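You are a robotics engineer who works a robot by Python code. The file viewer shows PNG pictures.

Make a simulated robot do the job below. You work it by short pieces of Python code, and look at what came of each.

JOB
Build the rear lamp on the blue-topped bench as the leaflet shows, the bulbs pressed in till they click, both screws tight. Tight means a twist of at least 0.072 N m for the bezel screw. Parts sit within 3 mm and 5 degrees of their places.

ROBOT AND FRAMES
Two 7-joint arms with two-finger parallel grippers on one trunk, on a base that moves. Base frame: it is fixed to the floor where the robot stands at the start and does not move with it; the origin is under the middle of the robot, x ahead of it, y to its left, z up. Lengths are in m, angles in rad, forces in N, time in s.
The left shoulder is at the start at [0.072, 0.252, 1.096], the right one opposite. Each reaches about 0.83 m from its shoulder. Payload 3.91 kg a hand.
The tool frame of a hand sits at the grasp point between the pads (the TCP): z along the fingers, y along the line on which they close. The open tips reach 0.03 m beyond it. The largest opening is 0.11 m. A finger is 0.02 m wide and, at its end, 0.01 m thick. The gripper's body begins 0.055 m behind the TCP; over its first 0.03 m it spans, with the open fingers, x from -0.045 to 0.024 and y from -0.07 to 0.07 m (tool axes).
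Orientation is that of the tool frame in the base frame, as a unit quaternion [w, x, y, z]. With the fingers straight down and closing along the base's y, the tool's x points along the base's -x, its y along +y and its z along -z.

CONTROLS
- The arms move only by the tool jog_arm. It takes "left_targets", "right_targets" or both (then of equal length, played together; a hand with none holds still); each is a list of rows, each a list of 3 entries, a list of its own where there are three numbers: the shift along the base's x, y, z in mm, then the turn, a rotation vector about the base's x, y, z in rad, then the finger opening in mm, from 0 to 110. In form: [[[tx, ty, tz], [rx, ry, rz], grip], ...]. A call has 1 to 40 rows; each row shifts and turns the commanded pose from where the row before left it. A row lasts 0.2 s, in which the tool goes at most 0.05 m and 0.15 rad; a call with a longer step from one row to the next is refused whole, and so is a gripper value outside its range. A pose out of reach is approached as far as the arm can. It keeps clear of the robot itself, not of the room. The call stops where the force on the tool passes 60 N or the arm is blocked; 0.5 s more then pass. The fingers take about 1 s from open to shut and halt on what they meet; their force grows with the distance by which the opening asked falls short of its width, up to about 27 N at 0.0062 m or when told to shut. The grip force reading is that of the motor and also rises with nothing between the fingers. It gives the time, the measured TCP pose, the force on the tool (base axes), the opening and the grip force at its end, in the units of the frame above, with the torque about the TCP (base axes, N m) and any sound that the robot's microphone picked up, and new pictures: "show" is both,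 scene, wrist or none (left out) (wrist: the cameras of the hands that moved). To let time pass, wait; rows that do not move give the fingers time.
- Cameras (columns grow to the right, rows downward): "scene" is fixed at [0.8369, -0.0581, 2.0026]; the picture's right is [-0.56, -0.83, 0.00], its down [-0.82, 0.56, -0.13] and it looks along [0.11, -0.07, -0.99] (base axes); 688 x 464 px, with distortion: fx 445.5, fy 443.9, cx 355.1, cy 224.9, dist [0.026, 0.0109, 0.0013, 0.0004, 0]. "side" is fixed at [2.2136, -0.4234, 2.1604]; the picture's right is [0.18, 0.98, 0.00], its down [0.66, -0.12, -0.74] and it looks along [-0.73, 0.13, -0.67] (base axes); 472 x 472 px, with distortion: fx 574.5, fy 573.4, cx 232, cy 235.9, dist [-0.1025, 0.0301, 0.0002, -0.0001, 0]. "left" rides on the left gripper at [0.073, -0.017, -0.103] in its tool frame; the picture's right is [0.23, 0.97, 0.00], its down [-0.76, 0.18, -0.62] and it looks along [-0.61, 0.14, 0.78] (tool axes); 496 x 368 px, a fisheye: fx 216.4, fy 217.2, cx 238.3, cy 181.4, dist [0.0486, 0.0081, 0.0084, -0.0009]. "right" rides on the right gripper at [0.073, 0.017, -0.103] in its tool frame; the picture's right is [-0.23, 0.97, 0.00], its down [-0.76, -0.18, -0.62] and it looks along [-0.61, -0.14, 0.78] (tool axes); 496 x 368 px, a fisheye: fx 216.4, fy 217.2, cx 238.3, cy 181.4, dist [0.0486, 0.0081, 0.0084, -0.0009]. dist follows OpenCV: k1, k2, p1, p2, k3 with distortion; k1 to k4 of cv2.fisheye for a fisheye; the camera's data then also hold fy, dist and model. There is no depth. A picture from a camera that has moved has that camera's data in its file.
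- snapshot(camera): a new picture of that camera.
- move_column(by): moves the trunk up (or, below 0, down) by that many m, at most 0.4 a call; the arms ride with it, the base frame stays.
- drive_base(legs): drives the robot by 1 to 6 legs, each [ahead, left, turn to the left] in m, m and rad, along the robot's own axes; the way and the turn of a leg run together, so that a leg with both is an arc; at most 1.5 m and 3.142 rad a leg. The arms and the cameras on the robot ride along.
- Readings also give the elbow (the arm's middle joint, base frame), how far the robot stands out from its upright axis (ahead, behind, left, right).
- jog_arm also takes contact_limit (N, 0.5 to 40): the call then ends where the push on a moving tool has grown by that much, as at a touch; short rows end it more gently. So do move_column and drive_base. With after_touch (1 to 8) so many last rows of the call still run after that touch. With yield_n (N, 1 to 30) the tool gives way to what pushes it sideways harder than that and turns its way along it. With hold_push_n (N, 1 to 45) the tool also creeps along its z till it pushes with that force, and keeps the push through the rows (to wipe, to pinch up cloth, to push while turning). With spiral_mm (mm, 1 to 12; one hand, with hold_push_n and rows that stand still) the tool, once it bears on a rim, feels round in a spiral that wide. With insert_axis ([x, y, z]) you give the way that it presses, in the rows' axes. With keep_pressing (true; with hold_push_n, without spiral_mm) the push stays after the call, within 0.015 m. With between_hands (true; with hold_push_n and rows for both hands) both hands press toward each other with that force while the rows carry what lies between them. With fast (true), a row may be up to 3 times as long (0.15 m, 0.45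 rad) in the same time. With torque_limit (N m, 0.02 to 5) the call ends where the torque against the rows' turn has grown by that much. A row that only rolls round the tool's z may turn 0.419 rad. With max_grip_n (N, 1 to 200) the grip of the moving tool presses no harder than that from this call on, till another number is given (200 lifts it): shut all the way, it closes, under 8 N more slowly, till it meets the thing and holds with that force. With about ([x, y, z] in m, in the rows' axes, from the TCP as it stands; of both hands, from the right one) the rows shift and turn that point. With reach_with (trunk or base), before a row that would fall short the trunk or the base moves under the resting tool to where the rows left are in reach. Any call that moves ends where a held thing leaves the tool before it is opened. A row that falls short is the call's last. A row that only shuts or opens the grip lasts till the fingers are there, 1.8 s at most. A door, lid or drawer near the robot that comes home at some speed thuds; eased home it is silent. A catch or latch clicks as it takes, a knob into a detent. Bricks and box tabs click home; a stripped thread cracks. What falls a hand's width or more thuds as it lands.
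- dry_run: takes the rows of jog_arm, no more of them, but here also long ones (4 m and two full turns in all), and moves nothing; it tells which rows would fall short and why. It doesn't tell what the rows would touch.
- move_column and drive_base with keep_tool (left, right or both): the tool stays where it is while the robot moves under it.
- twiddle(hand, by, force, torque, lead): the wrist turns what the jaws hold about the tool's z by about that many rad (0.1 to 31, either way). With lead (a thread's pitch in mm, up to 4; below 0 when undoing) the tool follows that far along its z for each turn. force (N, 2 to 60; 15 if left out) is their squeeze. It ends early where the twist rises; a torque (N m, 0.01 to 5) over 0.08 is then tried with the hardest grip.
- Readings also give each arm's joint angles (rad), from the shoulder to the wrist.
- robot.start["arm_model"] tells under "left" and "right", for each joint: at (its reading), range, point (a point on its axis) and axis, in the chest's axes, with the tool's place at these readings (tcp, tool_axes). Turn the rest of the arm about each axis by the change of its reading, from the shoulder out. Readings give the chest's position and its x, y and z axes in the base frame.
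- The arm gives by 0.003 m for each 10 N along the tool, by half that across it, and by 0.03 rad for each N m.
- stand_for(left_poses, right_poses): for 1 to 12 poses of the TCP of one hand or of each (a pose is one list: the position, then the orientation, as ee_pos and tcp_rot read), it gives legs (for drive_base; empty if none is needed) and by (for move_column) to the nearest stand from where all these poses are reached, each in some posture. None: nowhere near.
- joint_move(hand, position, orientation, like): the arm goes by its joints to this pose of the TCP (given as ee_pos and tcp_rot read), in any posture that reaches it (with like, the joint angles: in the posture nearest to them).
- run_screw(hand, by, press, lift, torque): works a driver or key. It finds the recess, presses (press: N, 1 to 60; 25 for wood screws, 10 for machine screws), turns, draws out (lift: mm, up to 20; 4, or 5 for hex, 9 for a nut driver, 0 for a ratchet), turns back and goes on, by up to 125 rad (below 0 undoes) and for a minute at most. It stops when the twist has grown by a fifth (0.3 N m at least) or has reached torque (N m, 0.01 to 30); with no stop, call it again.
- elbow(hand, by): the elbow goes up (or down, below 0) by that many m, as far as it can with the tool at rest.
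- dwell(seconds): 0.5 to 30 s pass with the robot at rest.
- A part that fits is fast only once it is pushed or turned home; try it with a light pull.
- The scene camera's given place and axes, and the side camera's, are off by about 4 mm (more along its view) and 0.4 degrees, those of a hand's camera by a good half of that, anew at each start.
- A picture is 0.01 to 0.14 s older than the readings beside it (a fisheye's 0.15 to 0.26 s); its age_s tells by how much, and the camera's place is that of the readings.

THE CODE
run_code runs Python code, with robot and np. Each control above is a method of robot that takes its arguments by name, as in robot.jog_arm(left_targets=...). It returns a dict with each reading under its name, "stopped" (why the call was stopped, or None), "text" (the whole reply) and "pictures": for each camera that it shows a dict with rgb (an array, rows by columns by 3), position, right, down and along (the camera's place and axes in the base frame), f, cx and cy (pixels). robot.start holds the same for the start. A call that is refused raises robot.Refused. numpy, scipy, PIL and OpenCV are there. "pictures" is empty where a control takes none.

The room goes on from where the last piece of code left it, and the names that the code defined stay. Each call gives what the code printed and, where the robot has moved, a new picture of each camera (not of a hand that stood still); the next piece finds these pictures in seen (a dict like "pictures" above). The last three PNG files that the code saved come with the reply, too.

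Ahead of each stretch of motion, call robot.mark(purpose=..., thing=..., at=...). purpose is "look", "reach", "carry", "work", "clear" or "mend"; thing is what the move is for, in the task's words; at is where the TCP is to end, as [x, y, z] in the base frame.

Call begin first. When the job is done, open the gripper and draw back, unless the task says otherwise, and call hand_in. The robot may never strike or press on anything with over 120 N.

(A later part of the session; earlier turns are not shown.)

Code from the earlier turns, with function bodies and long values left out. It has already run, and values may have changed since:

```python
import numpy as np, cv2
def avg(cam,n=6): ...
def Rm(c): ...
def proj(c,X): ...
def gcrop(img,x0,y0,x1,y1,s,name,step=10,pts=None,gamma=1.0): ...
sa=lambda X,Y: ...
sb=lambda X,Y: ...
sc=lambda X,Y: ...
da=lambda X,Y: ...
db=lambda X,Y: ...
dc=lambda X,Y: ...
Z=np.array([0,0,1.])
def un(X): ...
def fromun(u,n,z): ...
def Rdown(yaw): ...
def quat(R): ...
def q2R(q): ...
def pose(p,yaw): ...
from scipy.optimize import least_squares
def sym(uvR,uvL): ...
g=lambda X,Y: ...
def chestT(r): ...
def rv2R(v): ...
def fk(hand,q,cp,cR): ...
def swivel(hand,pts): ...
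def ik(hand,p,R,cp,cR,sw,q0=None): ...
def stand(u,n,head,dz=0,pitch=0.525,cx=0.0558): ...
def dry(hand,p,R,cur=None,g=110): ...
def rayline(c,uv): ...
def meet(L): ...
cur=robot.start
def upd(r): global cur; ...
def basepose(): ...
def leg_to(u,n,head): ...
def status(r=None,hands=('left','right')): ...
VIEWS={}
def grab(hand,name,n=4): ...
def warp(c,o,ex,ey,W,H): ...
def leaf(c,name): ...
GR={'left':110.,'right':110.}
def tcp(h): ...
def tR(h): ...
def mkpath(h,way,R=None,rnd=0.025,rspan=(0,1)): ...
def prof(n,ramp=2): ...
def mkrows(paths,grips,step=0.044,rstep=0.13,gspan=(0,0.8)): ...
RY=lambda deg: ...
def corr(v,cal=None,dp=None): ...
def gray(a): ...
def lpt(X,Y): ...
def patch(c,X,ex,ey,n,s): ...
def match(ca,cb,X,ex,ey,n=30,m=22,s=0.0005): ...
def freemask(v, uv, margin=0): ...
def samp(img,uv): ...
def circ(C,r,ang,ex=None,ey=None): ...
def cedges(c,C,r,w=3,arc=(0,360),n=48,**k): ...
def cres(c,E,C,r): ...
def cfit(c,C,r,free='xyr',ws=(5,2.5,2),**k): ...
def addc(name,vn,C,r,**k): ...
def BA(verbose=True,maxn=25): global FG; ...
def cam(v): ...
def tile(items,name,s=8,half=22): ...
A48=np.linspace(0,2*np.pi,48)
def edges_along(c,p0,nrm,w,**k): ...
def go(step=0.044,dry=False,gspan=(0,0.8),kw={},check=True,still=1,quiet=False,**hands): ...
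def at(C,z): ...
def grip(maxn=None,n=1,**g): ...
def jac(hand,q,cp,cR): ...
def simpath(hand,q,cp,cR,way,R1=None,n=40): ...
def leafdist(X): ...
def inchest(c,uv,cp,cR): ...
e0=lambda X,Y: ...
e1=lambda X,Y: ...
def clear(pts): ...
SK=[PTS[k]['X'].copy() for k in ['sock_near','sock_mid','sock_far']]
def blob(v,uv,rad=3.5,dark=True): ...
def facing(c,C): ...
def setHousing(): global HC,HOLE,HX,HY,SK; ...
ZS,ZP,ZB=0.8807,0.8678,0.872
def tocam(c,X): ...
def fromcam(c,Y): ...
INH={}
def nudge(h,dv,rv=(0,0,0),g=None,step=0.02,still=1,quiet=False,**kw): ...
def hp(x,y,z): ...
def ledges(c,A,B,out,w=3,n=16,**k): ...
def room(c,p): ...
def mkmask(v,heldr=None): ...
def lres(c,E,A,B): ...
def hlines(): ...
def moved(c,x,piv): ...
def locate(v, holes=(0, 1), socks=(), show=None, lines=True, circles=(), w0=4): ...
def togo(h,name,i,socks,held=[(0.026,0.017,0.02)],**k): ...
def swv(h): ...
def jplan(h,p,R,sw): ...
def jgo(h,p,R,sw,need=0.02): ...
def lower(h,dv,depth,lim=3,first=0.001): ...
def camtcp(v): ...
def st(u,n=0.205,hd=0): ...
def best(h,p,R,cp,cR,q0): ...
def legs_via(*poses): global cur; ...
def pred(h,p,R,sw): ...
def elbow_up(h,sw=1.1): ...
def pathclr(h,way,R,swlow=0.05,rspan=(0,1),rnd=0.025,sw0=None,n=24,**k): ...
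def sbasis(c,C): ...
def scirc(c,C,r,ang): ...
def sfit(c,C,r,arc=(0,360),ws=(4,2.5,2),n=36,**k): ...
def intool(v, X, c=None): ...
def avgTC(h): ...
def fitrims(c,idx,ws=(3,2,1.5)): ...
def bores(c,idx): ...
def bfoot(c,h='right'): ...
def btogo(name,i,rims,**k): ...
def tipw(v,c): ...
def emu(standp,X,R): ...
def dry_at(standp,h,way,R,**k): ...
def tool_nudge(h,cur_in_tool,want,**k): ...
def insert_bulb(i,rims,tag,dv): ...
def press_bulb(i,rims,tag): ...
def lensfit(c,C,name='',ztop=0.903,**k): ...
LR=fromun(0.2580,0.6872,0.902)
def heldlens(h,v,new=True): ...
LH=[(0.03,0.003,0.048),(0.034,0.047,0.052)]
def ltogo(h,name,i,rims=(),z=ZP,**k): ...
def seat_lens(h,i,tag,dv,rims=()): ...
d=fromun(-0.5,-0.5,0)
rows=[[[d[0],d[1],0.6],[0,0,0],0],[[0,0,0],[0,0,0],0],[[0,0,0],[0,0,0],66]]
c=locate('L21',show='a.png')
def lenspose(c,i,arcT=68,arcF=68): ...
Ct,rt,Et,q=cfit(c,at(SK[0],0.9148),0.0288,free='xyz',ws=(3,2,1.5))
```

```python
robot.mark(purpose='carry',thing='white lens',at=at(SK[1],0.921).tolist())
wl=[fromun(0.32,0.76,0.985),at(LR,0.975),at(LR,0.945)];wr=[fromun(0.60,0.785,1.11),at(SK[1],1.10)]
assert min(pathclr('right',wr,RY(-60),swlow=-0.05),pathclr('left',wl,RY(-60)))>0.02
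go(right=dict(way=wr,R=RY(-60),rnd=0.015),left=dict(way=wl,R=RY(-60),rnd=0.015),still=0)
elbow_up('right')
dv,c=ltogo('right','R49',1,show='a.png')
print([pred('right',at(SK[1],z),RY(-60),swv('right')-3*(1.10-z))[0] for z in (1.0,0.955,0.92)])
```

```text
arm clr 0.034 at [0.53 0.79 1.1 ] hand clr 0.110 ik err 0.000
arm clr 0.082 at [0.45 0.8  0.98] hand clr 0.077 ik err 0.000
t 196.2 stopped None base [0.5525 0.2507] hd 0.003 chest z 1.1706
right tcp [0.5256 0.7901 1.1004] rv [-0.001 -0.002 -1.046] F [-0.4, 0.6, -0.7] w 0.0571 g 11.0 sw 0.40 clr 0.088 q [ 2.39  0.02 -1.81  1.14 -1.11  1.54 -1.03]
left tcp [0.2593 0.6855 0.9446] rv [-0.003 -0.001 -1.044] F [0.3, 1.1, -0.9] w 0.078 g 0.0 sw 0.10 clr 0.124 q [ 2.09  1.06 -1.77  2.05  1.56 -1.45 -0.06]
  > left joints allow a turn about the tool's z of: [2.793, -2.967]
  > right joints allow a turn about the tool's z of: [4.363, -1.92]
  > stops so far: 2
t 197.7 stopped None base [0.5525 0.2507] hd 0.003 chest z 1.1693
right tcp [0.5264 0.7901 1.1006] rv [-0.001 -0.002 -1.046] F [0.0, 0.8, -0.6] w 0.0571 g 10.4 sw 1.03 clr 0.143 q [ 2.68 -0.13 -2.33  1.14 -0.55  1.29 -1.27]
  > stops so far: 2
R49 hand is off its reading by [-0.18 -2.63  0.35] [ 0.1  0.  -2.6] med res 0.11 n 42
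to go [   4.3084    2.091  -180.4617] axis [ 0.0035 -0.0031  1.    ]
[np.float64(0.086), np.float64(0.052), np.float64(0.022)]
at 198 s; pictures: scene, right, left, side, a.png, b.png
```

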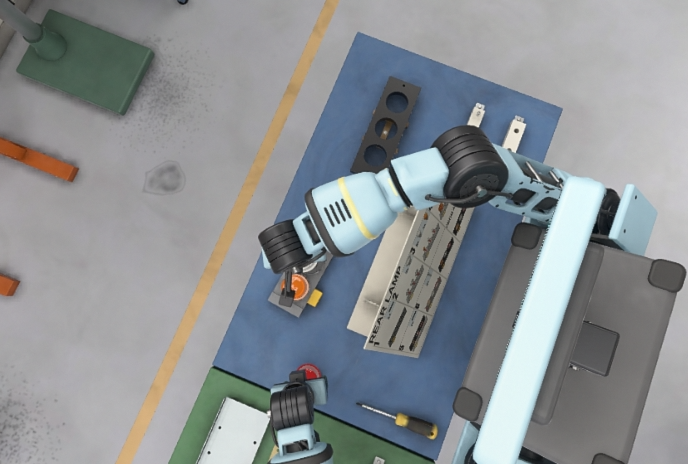

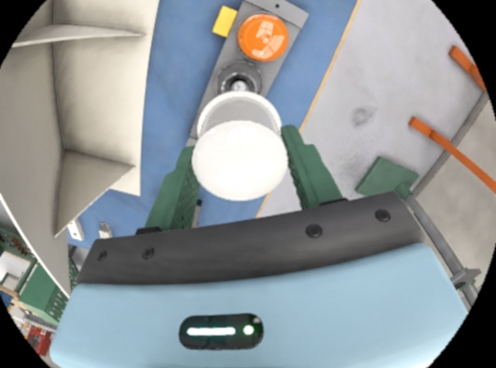

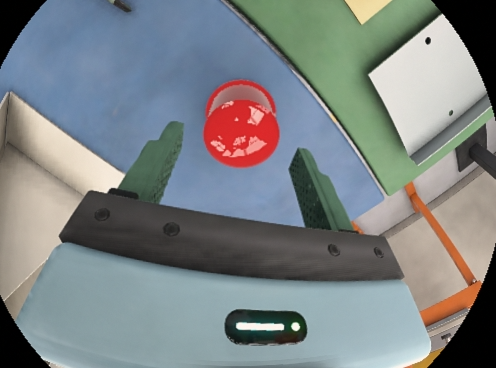

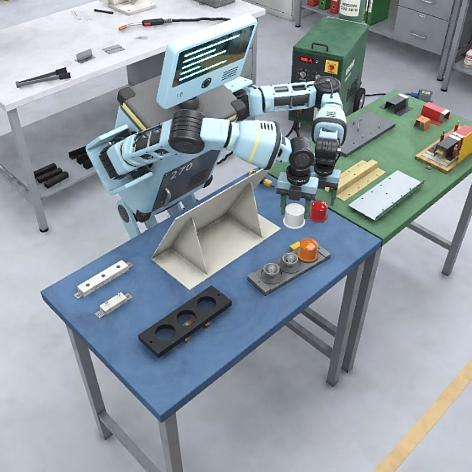

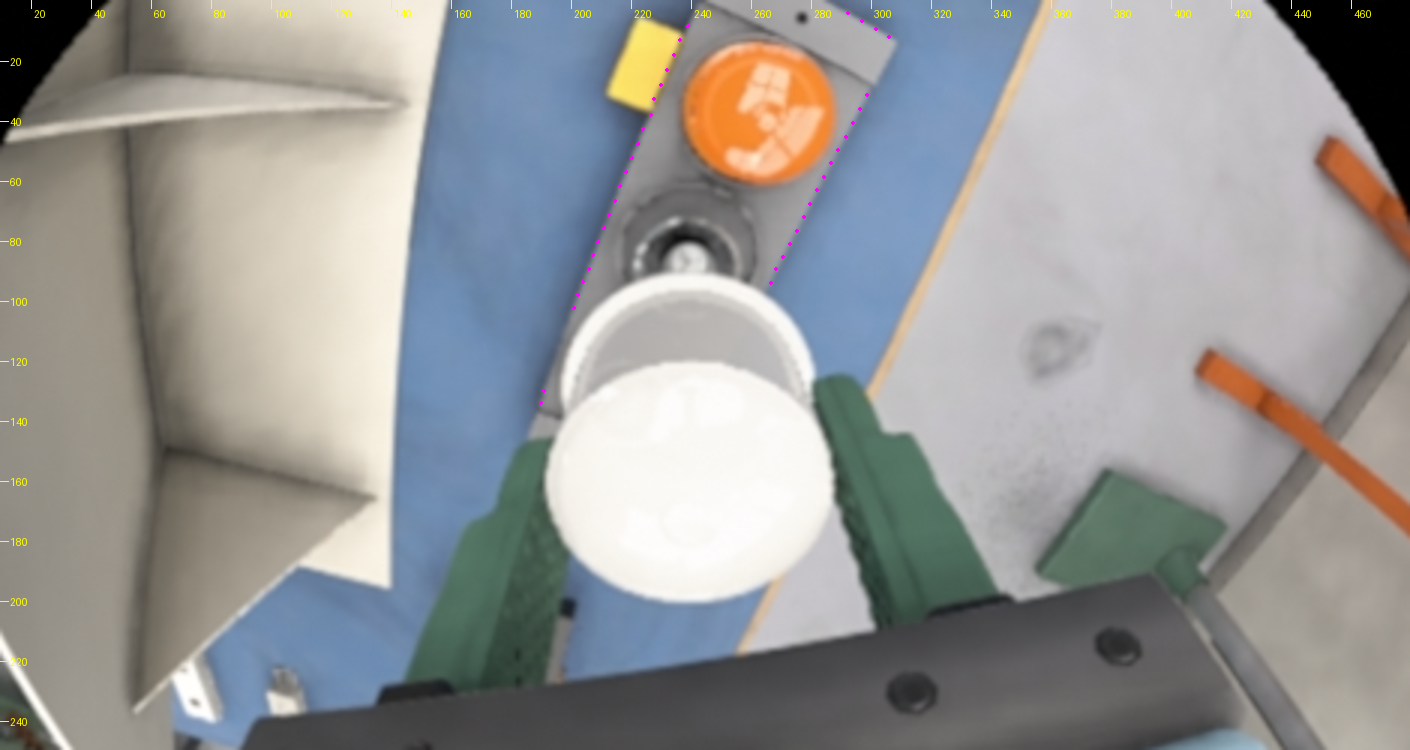

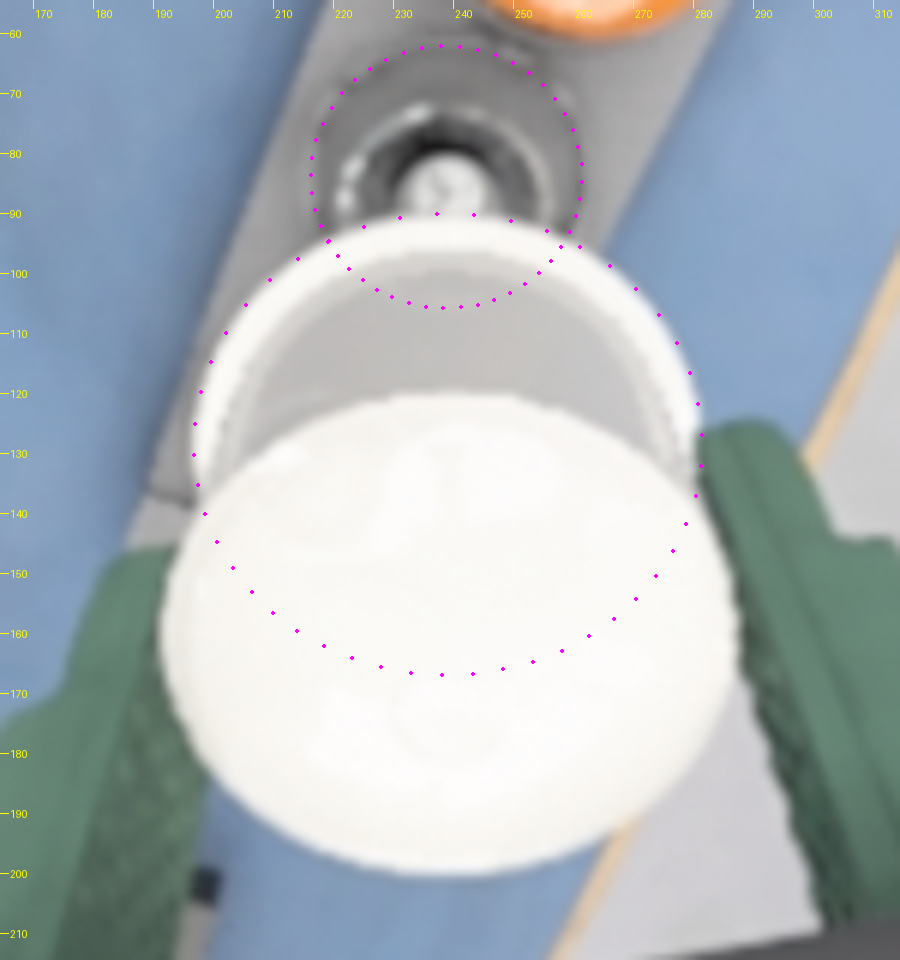

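```python
LM={}
def ltogo(h,name,i,rims=(),z=ZP,**k):
    grab(h,name,5);mkmask(name,LH);a=facing(corr(VIEWS[name]),SK[i])
    circles=[(at(SK[i],0.8708),0.0342,dict(arc=(a-70,a+70),chan=[1/3]*3,sign=1,thr=1.5,n=24))]+[(LM[j][0],LM[j][1],dict(n=36,mode='out')) for j in rims if j in LM]
    c=locate(name,circles=circles,w0=3.5,**k);F=fromcam(c,INH[h]['F']);ax=Rm(c).T@INH[h]['ax']
    for j in rims:
        if j not in LM:
            C,r,E,q=cfit(c,at(SK[j],0.915),0.0288,ws=(3,2,1.5),mode='out');LM[j]=(C,r);print('lens',j,un(C-SK[j])[:2]*1e3,r,q)
    dv=at(SK[i],z)-F;print('to go',un(dv)*1e3,'axis',un(ax))
    gcrop(VIEWS[name]['rgb'],165,55,315,215,6,'b.png',pts=np.r_[proj(c,circ(at(SK[i],0.8705),0.0342,A48)),proj(c,circ(F+0.001*Z,0.033,A48))],gamma=0.8);return dv,c
nudge('right',dv+[0,0,0.056],step=0.044,still=0)
elbow_up('right');upd(robot.dwell(seconds=0.5))
dv,c=ltogo('right','R50',1,rims=(0,),show='a.png')
```

```text
t 198.9 stopped None base [0.5525 0.2507] hd 0.003 chest z 1.1713
right tcp [0.5325 0.7919 0.976 ] rv [-0.001 -0.002 -1.046] F [-0.2, -0.3, -0.2] w 0.0571 g 10.4 sw 0.78 clr 0.078 q [ 2.4  -0.05 -2.23  1.24 -0.89  1.14 -1.1 ]
  > right joints allow a turn about the tool's z of: [1.571, -1.92]
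  > stops so far: 2
t 200.0 stopped None base [0.5525 0.2507] hd 0.003 chest z 1.1693
right tcp [0.5321 0.7918 0.9762] rv [ 0.     0.    -1.046] F [0.7, 0.0, 0.1] w 0.0571 g 10.8 sw 1.05 clr 0.083 q [ 2.52 -0.16 -2.44  1.24 -0.61  1.03 -1.23]
  > stops so far: 2
R50 hand is off its reading by [ 0.61 -2.11  0.92] [ 0.6  0.  -0.7] med res 0.18 n 62
lens 0 [-0.2282 -1.3107] 0.02976215159607258 (35, 37, 0.4)
to go [ -2.1861   0.4848 -58.0355] axis [ 0.0036 -0.0022  1.    ]
at 200 s; pictures: scene, right, side, a.png, b.png
```

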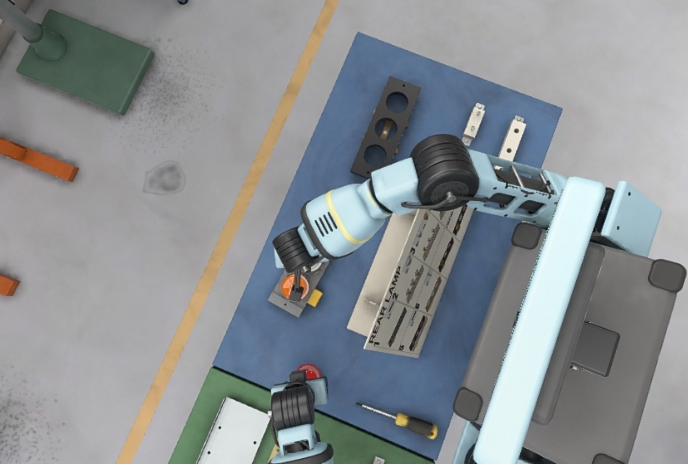

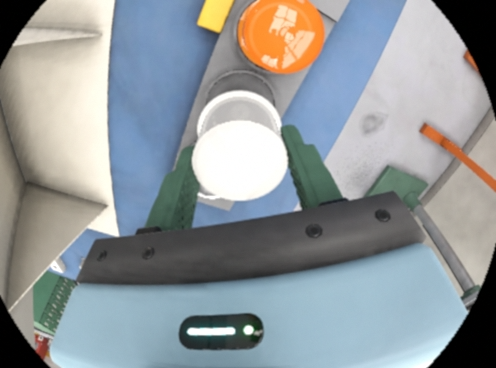

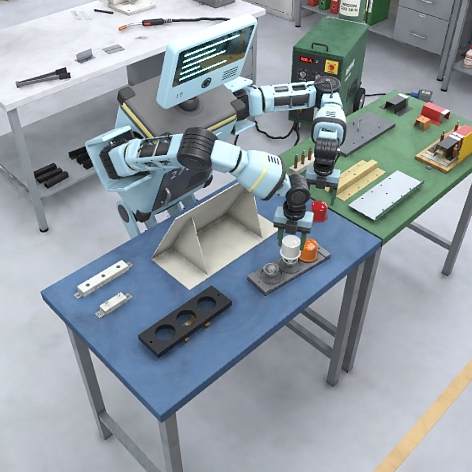

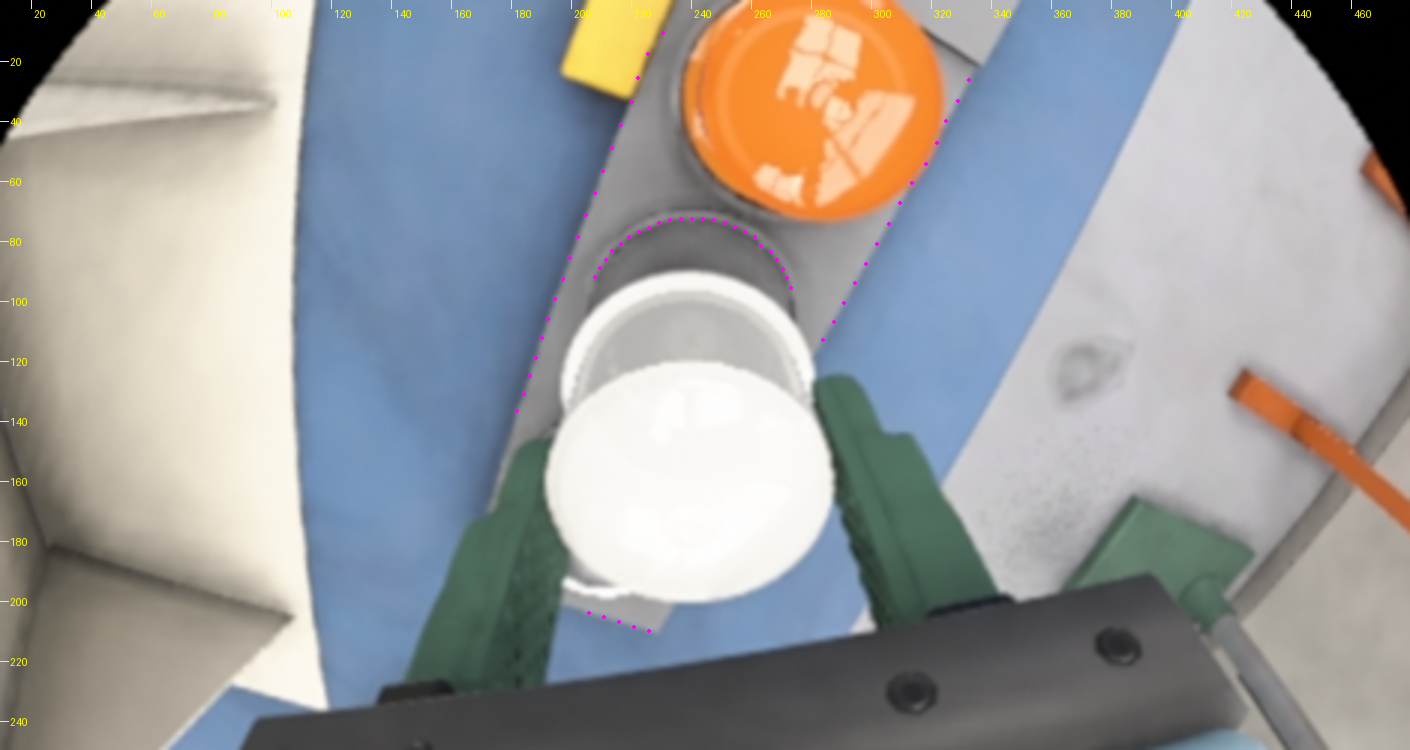

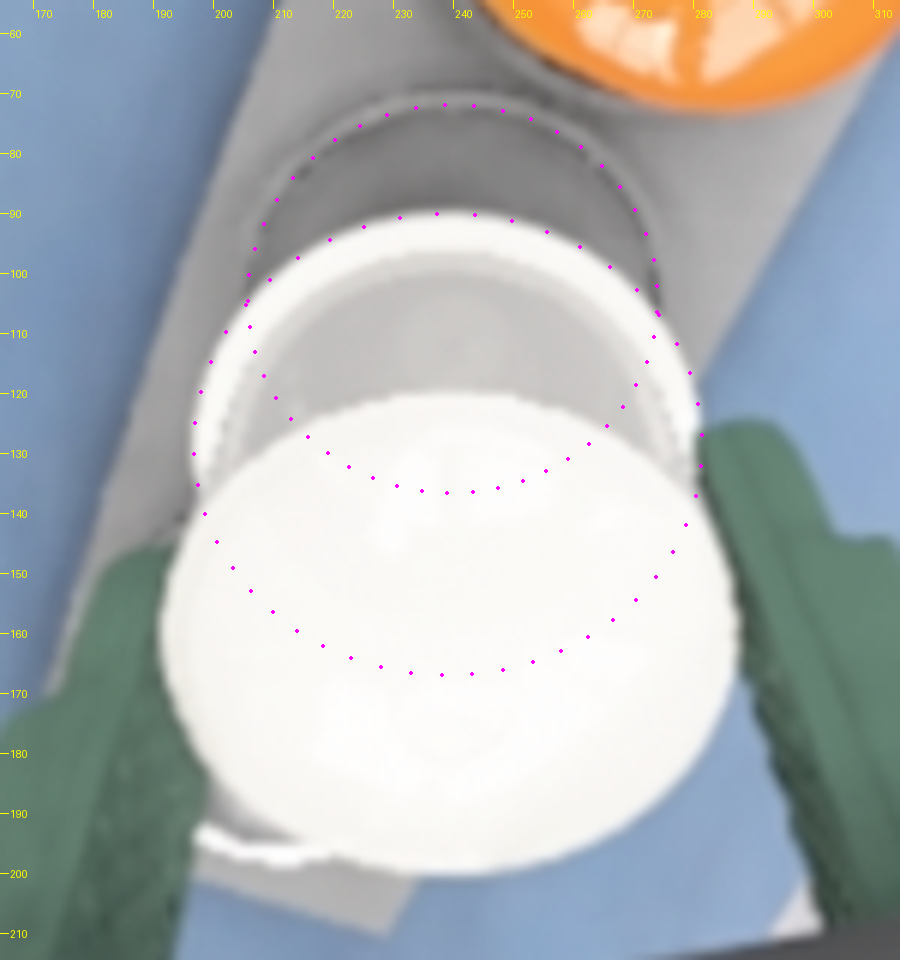

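```python
def lm_arc(c,j): a=facing(c,SK[j]);return (a+95,a+265)
def ltogo(h,name,i,rims=(),z=ZP,**k):
    grab(h,name,5);mkmask(name,LH);c0=corr(VIEWS[name]);a=facing(c0,SK[i])
    circles=[(at(SK[i],0.8708),0.0342,dict(arc=(a-70,a+70),chan=[1/3]*3,sign=1,thr=1.5,n=24))]+[(LM[j][0],LM[j][1],dict(n=24,mode='out',arc=lm_arc(c0,j))) for j in rims if j in LM]
    c=locate(name,circles=circles,w0=3.5,**k);F=fromcam(c,INH[h]['F']);ax=Rm(c).T@INH[h]['ax']
    for j in rims:
        if j not in LM:
            C,r,E,q=cfit(c,at(SK[j],0.916),0.0289,free='xy',ws=(3,2,1.5),mode='out',arc=lm_arc(c,j));LM[j]=(C,r);print('lens',j,un(C-SK[j])[:2]*1e3,r,q)
    dv=at(SK[i],z)-F;print('to go',un(dv)*1e3,'axis',un(ax))
    gcrop(VIEWS[name]['rgb'],165,55,315,215,6,'b.png',pts=np.r_[proj(c,circ(at(SK[i],0.8705),0.0342,A48)),proj(c,circ(F+0.001*Z,0.033,A48))],gamma=0.8);return dv,c
LM={};dv,c=ltogo('right','R50',1,rims=(0,))
def seat_lens(h,i,tag,dv,rims=()):
    nudge(h,dv+[0,0,0.0355],step=0.03,still=3);dv,c=ltogo(h,tag+'a',i,rims)
    if np.hypot(dv[0],dv[1])>0.0014:
        nudge(h,[dv[0]*0.75,dv[1]*0.75,-0.001],still=3,quiet=True);dv,c=ltogo(h,tag+'b',i,rims)
    dz=(dv[2]+0.006)*1e3/6
    rows=[[[dv[0]*700,dv[1]*700,-0.5],[0,0,0],0]]+[[[0,0,dz+0.08],[0,0,0],0]]*6+[[[0,0,0],[0,0,0],0]]*2
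    upd(robot.jog_arm(**{h+'_targets':rows},contact_limit=5));status(hands=(h,))
    if cur['stopped']: upd(robot.dwell(seconds=0.5))
    dv,c=ltogo(h,tag+'c',i,rims)
    if dv[2]<-0.009: return dv
    dz=(dv[2]+0.001)*1e3/3
    rows=[[[dv[0]*600,dv[1]*600,-0.5],[0,0,0],0]]+[[[0,0,dz],[0,0,0],0]]*3+[[[0,0,0],[0,0,0],0]]*2
    upd(robot.jog_arm(**{h+'_targets':rows},contact_limit=6));status(hands=(h,))
    if cur['stopped']: upd(robot.dwell(seconds=0.5))
    return ltogo(h,tag+'d',i,rims,show='a.png')[0]
dv=seat_lens('right',1,'R51',dv,rims=(0,))
```

```text
R50 hand is off its reading by [ 0.62 -2.11  0.91] [ 0.6  0.1 -0.8] med res 0.17 n 62
lens 0 [-0.034  -0.5706] 0.0289 (40, 40, 0.22)
to go [ -2.191    0.4848 -58.0287] axis [ 0.0036 -0.0022  1.    ]
t 201.3 stopped None base [0.5525 0.2507] hd 0.003 chest z 1.1679
right tcp [0.5301 0.7923 0.9549] rv [ 0.     0.    -1.046] F [-0.5, -0.4, -0.7] w 0.0571 g 11.0 sw 1.02 clr 0.070 q [ 2.47 -0.16 -2.44  1.23 -0.66  1.01 -1.21]
  > right joints allow a turn about the tool's z of: [0.349, -1.92]
  > stops so far: 2
R51a hand is off its reading by [ 1.21 -1.88  0.3 ] [0.2 0.1 0.1] med res 0.16 n 73
to go [ -0.7954  -0.0732 -35.9189] axis [ 0.0032 -0.0018  1.    ]
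t 203.3 stopped None base [0.5525 0.2507] hd 0.003 chest z 1.1683
right tcp [0.5299 0.7926 0.9248] rv [ 0.     0.    -1.046] F [-0.6, -0.7, -1.8] w 0.0571 g 10.6 sw 0.80 clr 0.054 q [ 2.33 -0.09 -2.29  1.22 -0.92  1.06 -1.09]
  > right joints allow a turn about the tool's z of: [1.396, -1.92]
  > stops so far: 2
R51c hand is off its reading by [ 1.62 -2.81  0.06] [ 0.3 -1.   1.5] med res 0.1 n 42
to go [-0.1629  0.041  -5.0941] axis [ 0.0026 -0.0031  1.    ]
t 204.6 stopped stopped in row 4 (right hand): the force on the tool changed by as much as was asked; the commanded pose now lies on the row's line, as far along as the tool got base [0.5525 0.2507] hd 0.003 chest z 1.1621
right tcp [0.5302 0.7939 0.9191] rv [-0.004  0.001 -1.048] F [-0.1, 0.6, 0.7] w 0.0571 g 11.7 sw 0.74 clr 0.045 q [ 2.31 -0.06 -2.24  1.23 -0.98  1.09 -1.06]
  > right joints allow a turn about the tool's z of: [1.571, -1.92]
  > stops so far: 2
  > stopped in row 4 (right hand): the force on the tool changed by as much as was asked; the commanded pose now lies on the row's line, as far along as the tool got
R51d hand is off its reading by [ 2.34 -3.15  0.7 ] [ 0.1 -0.3  1.1] med res 0.12 n 41
to go [-0.246   0.4038  0.624 ] axis [0.004  0.0005 1.    ]
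at 205 s; pictures: scene, right, left, side, a.png, b.png
```

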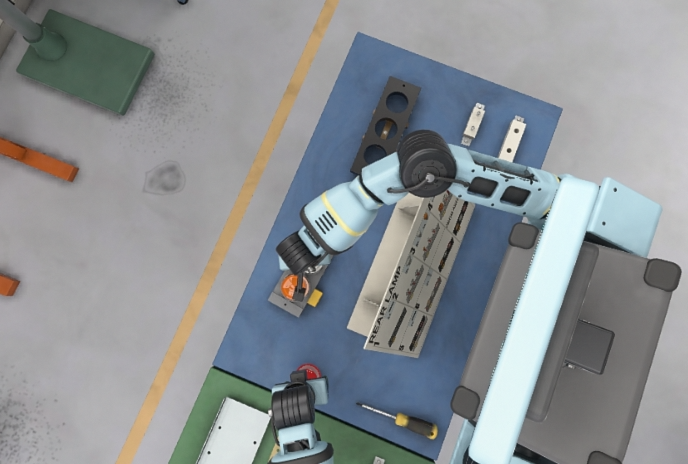

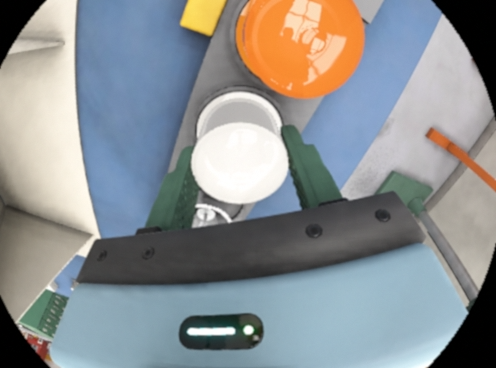

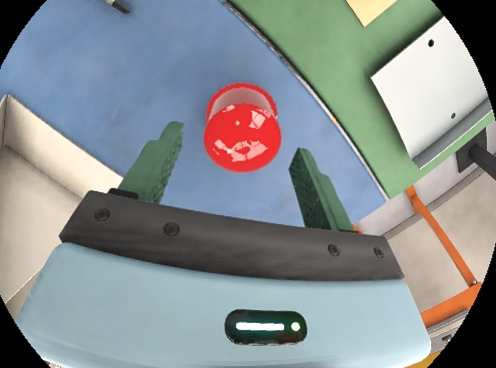

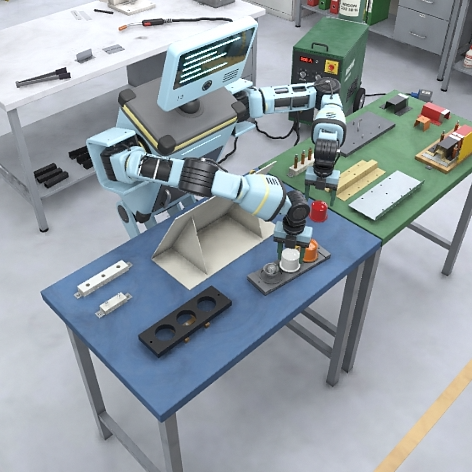

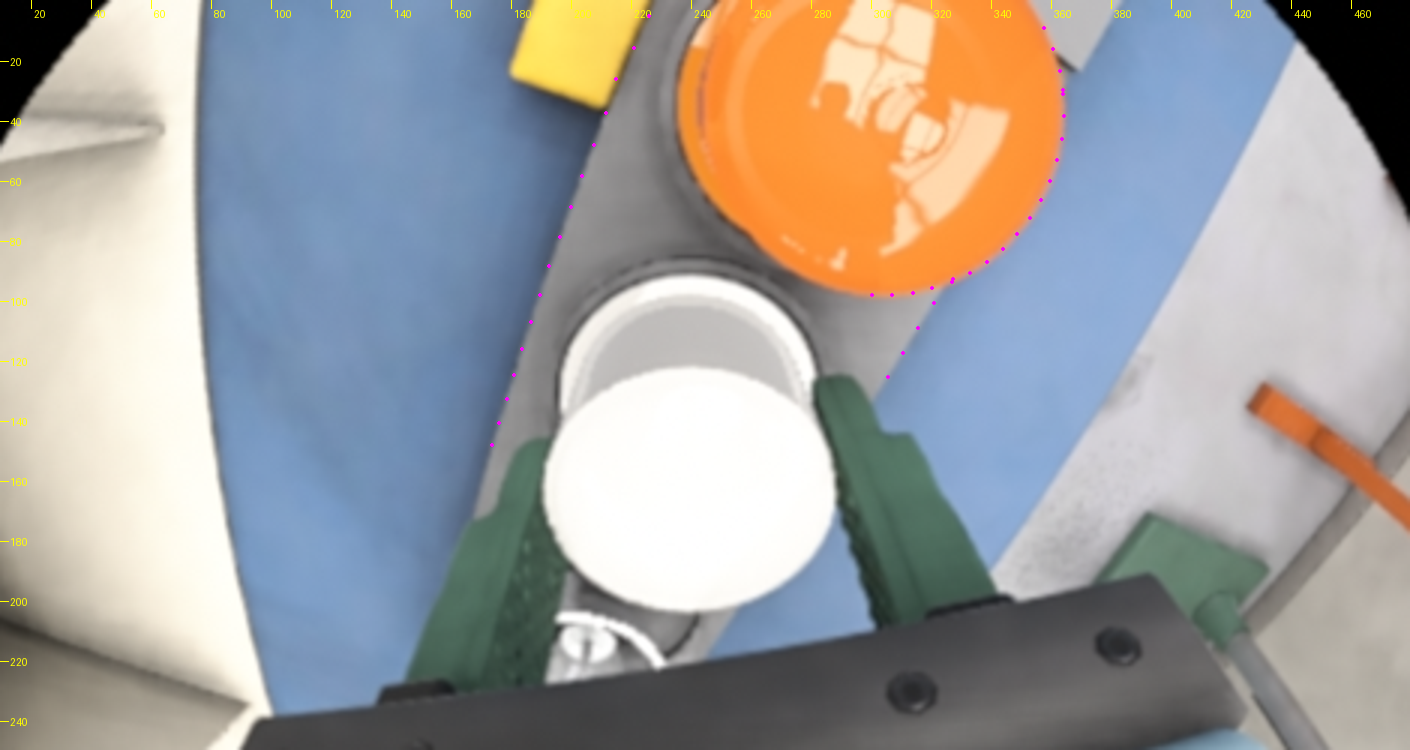

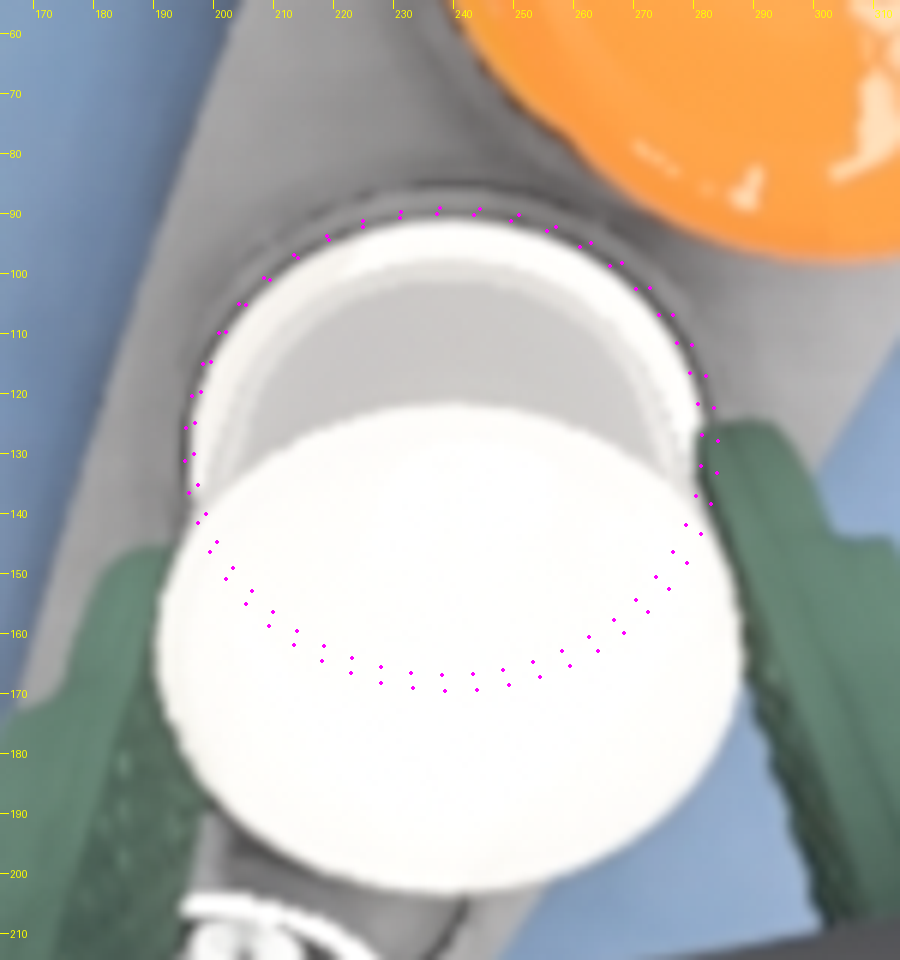

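```python
import inspect
status()
```

```text
t 205.1 stopped None base [0.5525 0.2507] hd 0.003 chest z 1.1622
left tcp [0.2594 0.685  0.9391] rv [-0.006  0.002 -1.046] F [0.1, 0.0, -0.3] w 0.078 g 0.0 sw 0.12 clr 0.124 q [ 2.13  1.06 -1.8   2.06  1.57 -1.44 -0.06]
right tcp [0.5292 0.7923 0.92  ] rv [-0.005 -0.001 -1.048] F [0.8, -0.1, 2.3] w 0.0571 g 11.8 sw 0.74 clr 0.045 q [ 2.31 -0.06 -2.24  1.22 -0.98  1.09 -1.06]
  > stops so far: 2
at 205 s; pictures: none, as the robot has not moved
```

```python
from PIL import Image
grab('left','L22',5);c=corr(VIEWS['L22'])
Ct,rt,Et,Cf,rf,Ef=lensfit(c,at(LR,0.9) if len(LR)==3 else LR,'red',ztop=0.902)
print(intool('L22',Ct),intool('L22',Cf), un(camtcp('L22')))
Image.fromarray(VIEWS['L22']['rgb'].astype(np.uint8)).resize((992,736)).save('a.png')
s=avg('scene',4);Image.fromarray(s['rgb'].astype(np.uint8)).resize((1376,928)).save('b.png')
s2=avg('side',4);Image.fromarray(s2['rgb'].astype(np.uint8)).resize((944,944)).save('c.png')
```

```text
red top [0.2575 0.687  0.902 ] 0.0287 (48, 48, 0.13) flange [0.2583 0.6876 0.856 ] 0.0328 (48, 48, 0.15)
[0.0007 0.0023 0.0379] [-0.0006  0.0024  0.0839] [0.2599 0.6853 0.94  ]
at 205 s; pictures: a.png, b.png, c.png
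```

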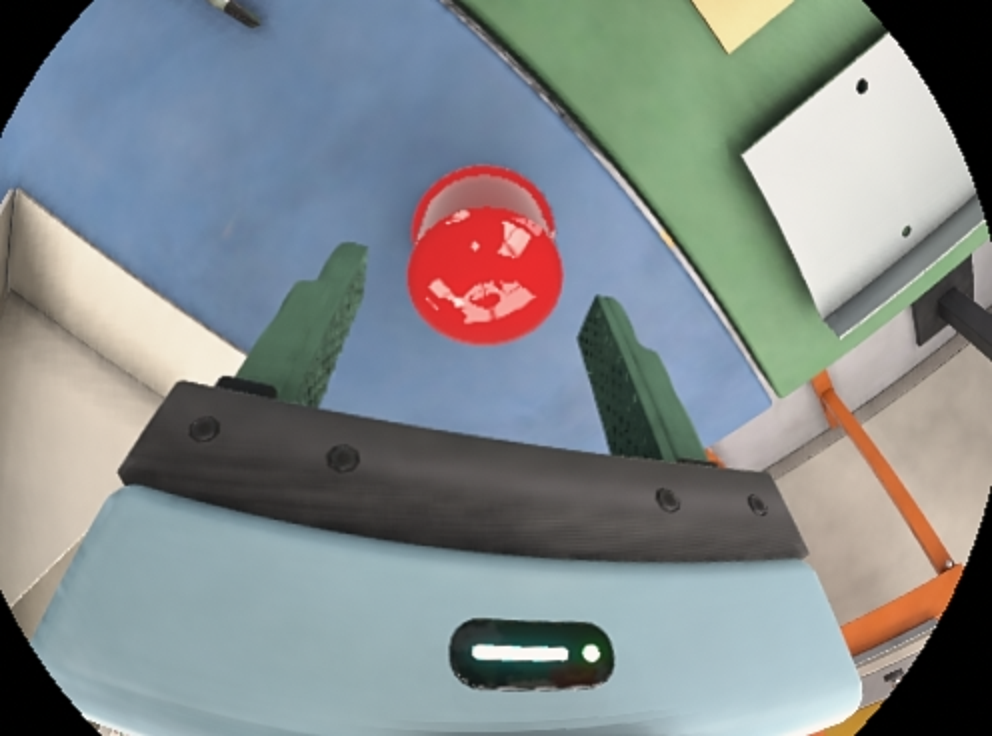

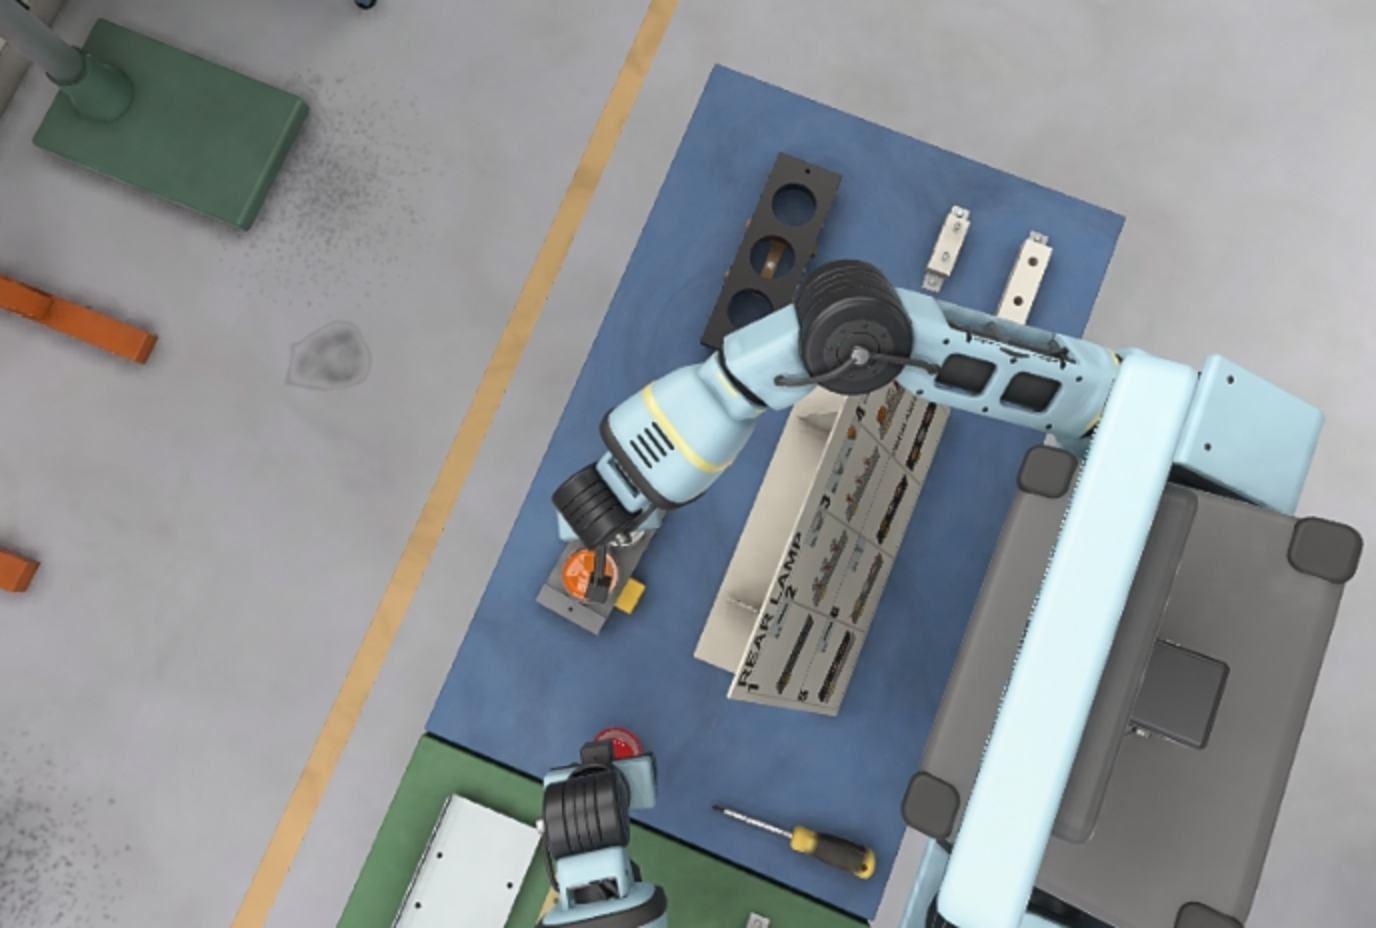

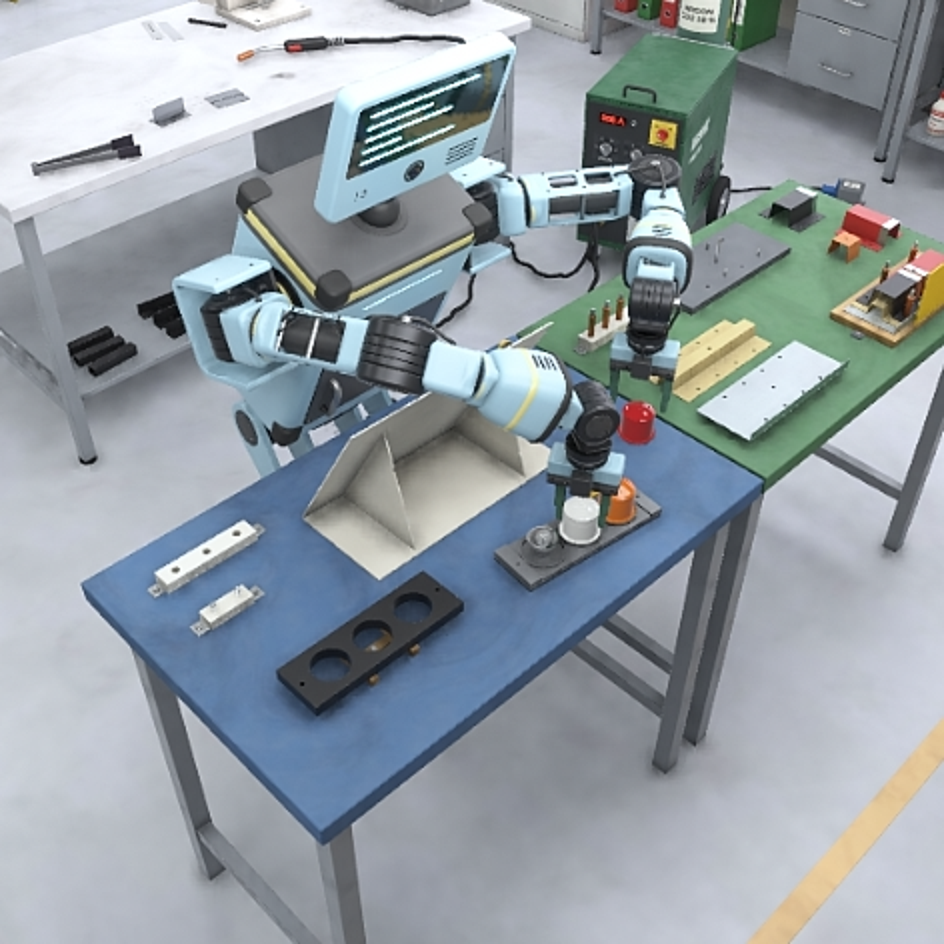

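```python
X=(intool('L22',Ct)+intool('L22',Cf))/2;X[2]=intool('L22',Ct)[2]
dv=tR('left')@(X-np.array([0,0,0.005]));print(un(dv))
robot.mark(purpose='reach',thing='red lens',at=(tcp('left')+dv).tolist())
f=np.diff(prof(4))
L=[[(dv*1000*a).tolist(),[0,0,0],78.] for a in f]+[[[0,0,0],[0,0,0],78.]]
Rr=[[[0,0,0],[0,0,0],66.]]*5
upd(robot.jog_arm(left_targets=L,right_targets=Rr));GR['right']=66.;GR['left']=78.
status()
grab('left','L23',4);grab('right','R52',4)
tile([VIEWS['L23']['rgb'],VIEWS['R52']['rgb']],'a.png') if False else None
Image.fromarray(np.hstack([VIEWS['L23']['rgb'],VIEWS['R52']['rgb']]).astype(np.uint8)).resize((1488,552)).save('a.png')
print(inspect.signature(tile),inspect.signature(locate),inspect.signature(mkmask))
```

```text
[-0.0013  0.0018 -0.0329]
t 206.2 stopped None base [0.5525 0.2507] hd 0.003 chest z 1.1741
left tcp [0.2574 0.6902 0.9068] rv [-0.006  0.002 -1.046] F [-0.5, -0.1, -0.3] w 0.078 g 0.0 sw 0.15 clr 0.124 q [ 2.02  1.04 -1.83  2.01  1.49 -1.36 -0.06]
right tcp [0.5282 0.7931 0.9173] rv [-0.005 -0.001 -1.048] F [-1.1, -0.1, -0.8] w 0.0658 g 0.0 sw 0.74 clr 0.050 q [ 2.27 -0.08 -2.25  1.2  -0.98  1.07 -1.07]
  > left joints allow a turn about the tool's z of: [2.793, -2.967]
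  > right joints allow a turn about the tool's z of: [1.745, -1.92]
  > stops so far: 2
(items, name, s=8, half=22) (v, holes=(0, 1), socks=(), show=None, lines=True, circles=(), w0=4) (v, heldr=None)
at 206 s; pictures: scene, right, left, side, a.png
```

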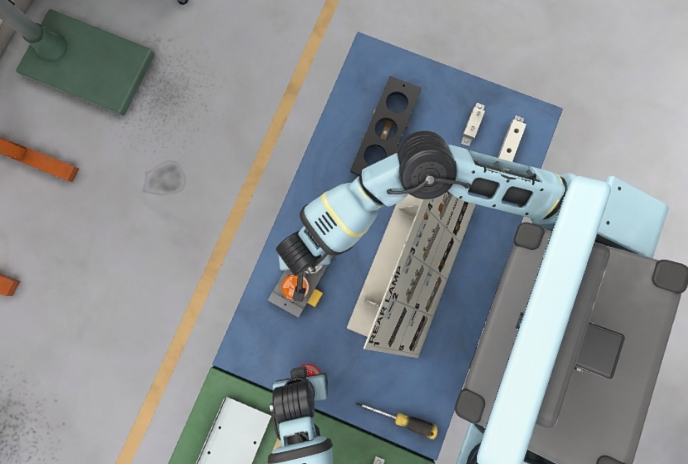

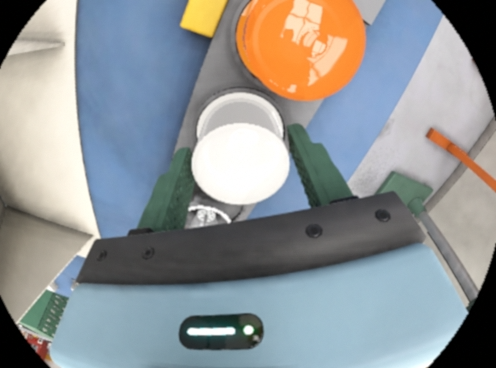

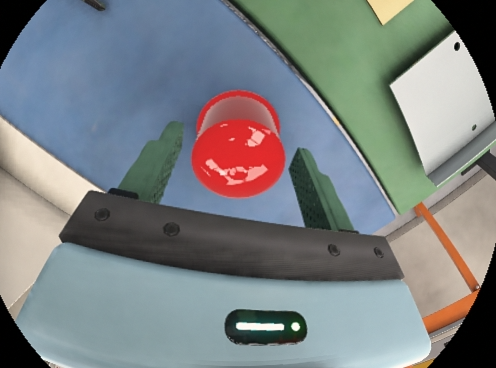

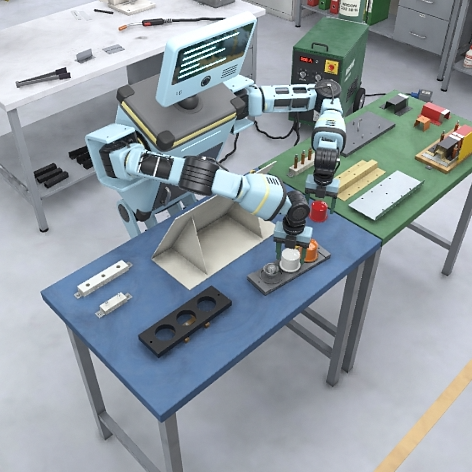

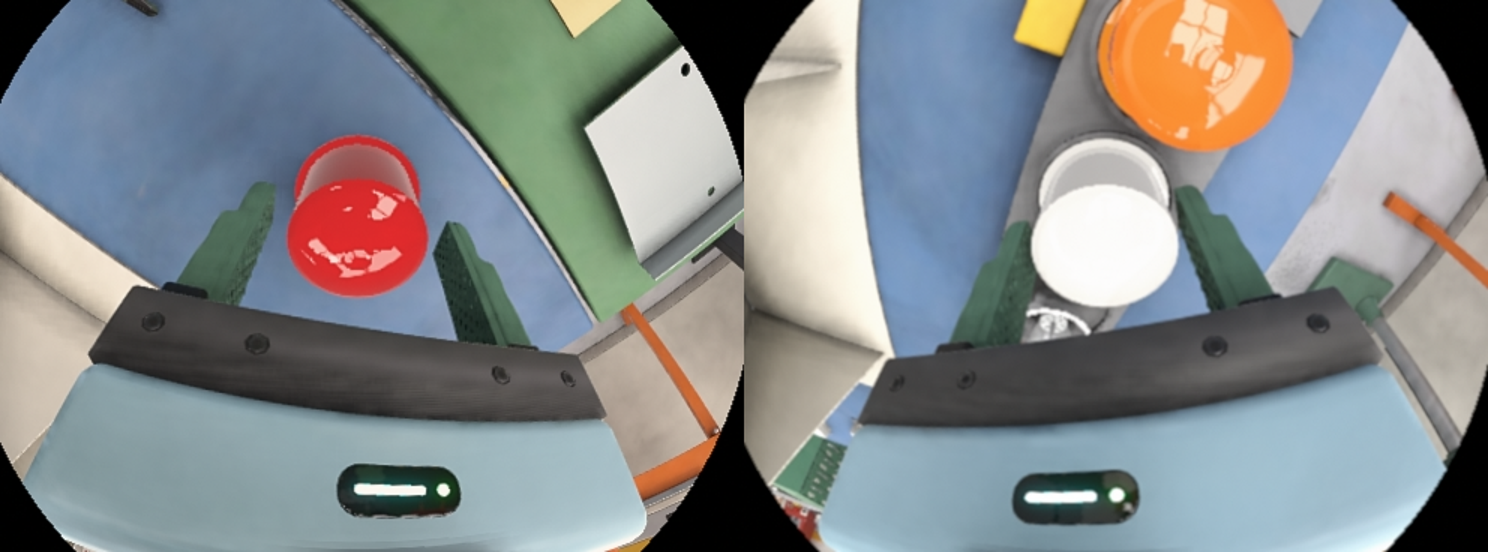

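```python
c=corr(VIEWS['L23'])
Ct,rt,Et,Cf,rf,Ef=lensfit(c,Ct,'red',ztop=0.902)
print(intool('L23',Ct),intool('L23',Cf), un(camtcp('L23')))
wayR=[fromun(0.529,0.793,0.96),fromun(0.54,0.79,1.11),fromun(0.80,0.78,1.11),fromun(0.919,0.74,1.02),fromun(0.919,0.74,0.955)]
pathclr('right',wayR,RY(-90),rspan=(0.3,0.9))
go(right=dict(way=wayR,R=RY(-90),g=110,rspan=(0.3,0.9),rnd=0.04),dry=True)
```

```text
red top [0.2552 0.6868 0.902 ] 0.0286 (48, 48, 0.25) flange [0.2568 0.6879 0.856 ] 0.0327 (48, 48, 0.21)
[ 0.0032 -0.0013  0.0046] [ 0.0008 -0.0011  0.0506] [0.2577 0.6895 0.9068]
arm clr 0.050 at [0.53 0.79 0.92] hand clr 0.085 ik err 0.000
19 rows: every row is in reach
at 206 s; pictures: scene, side
```

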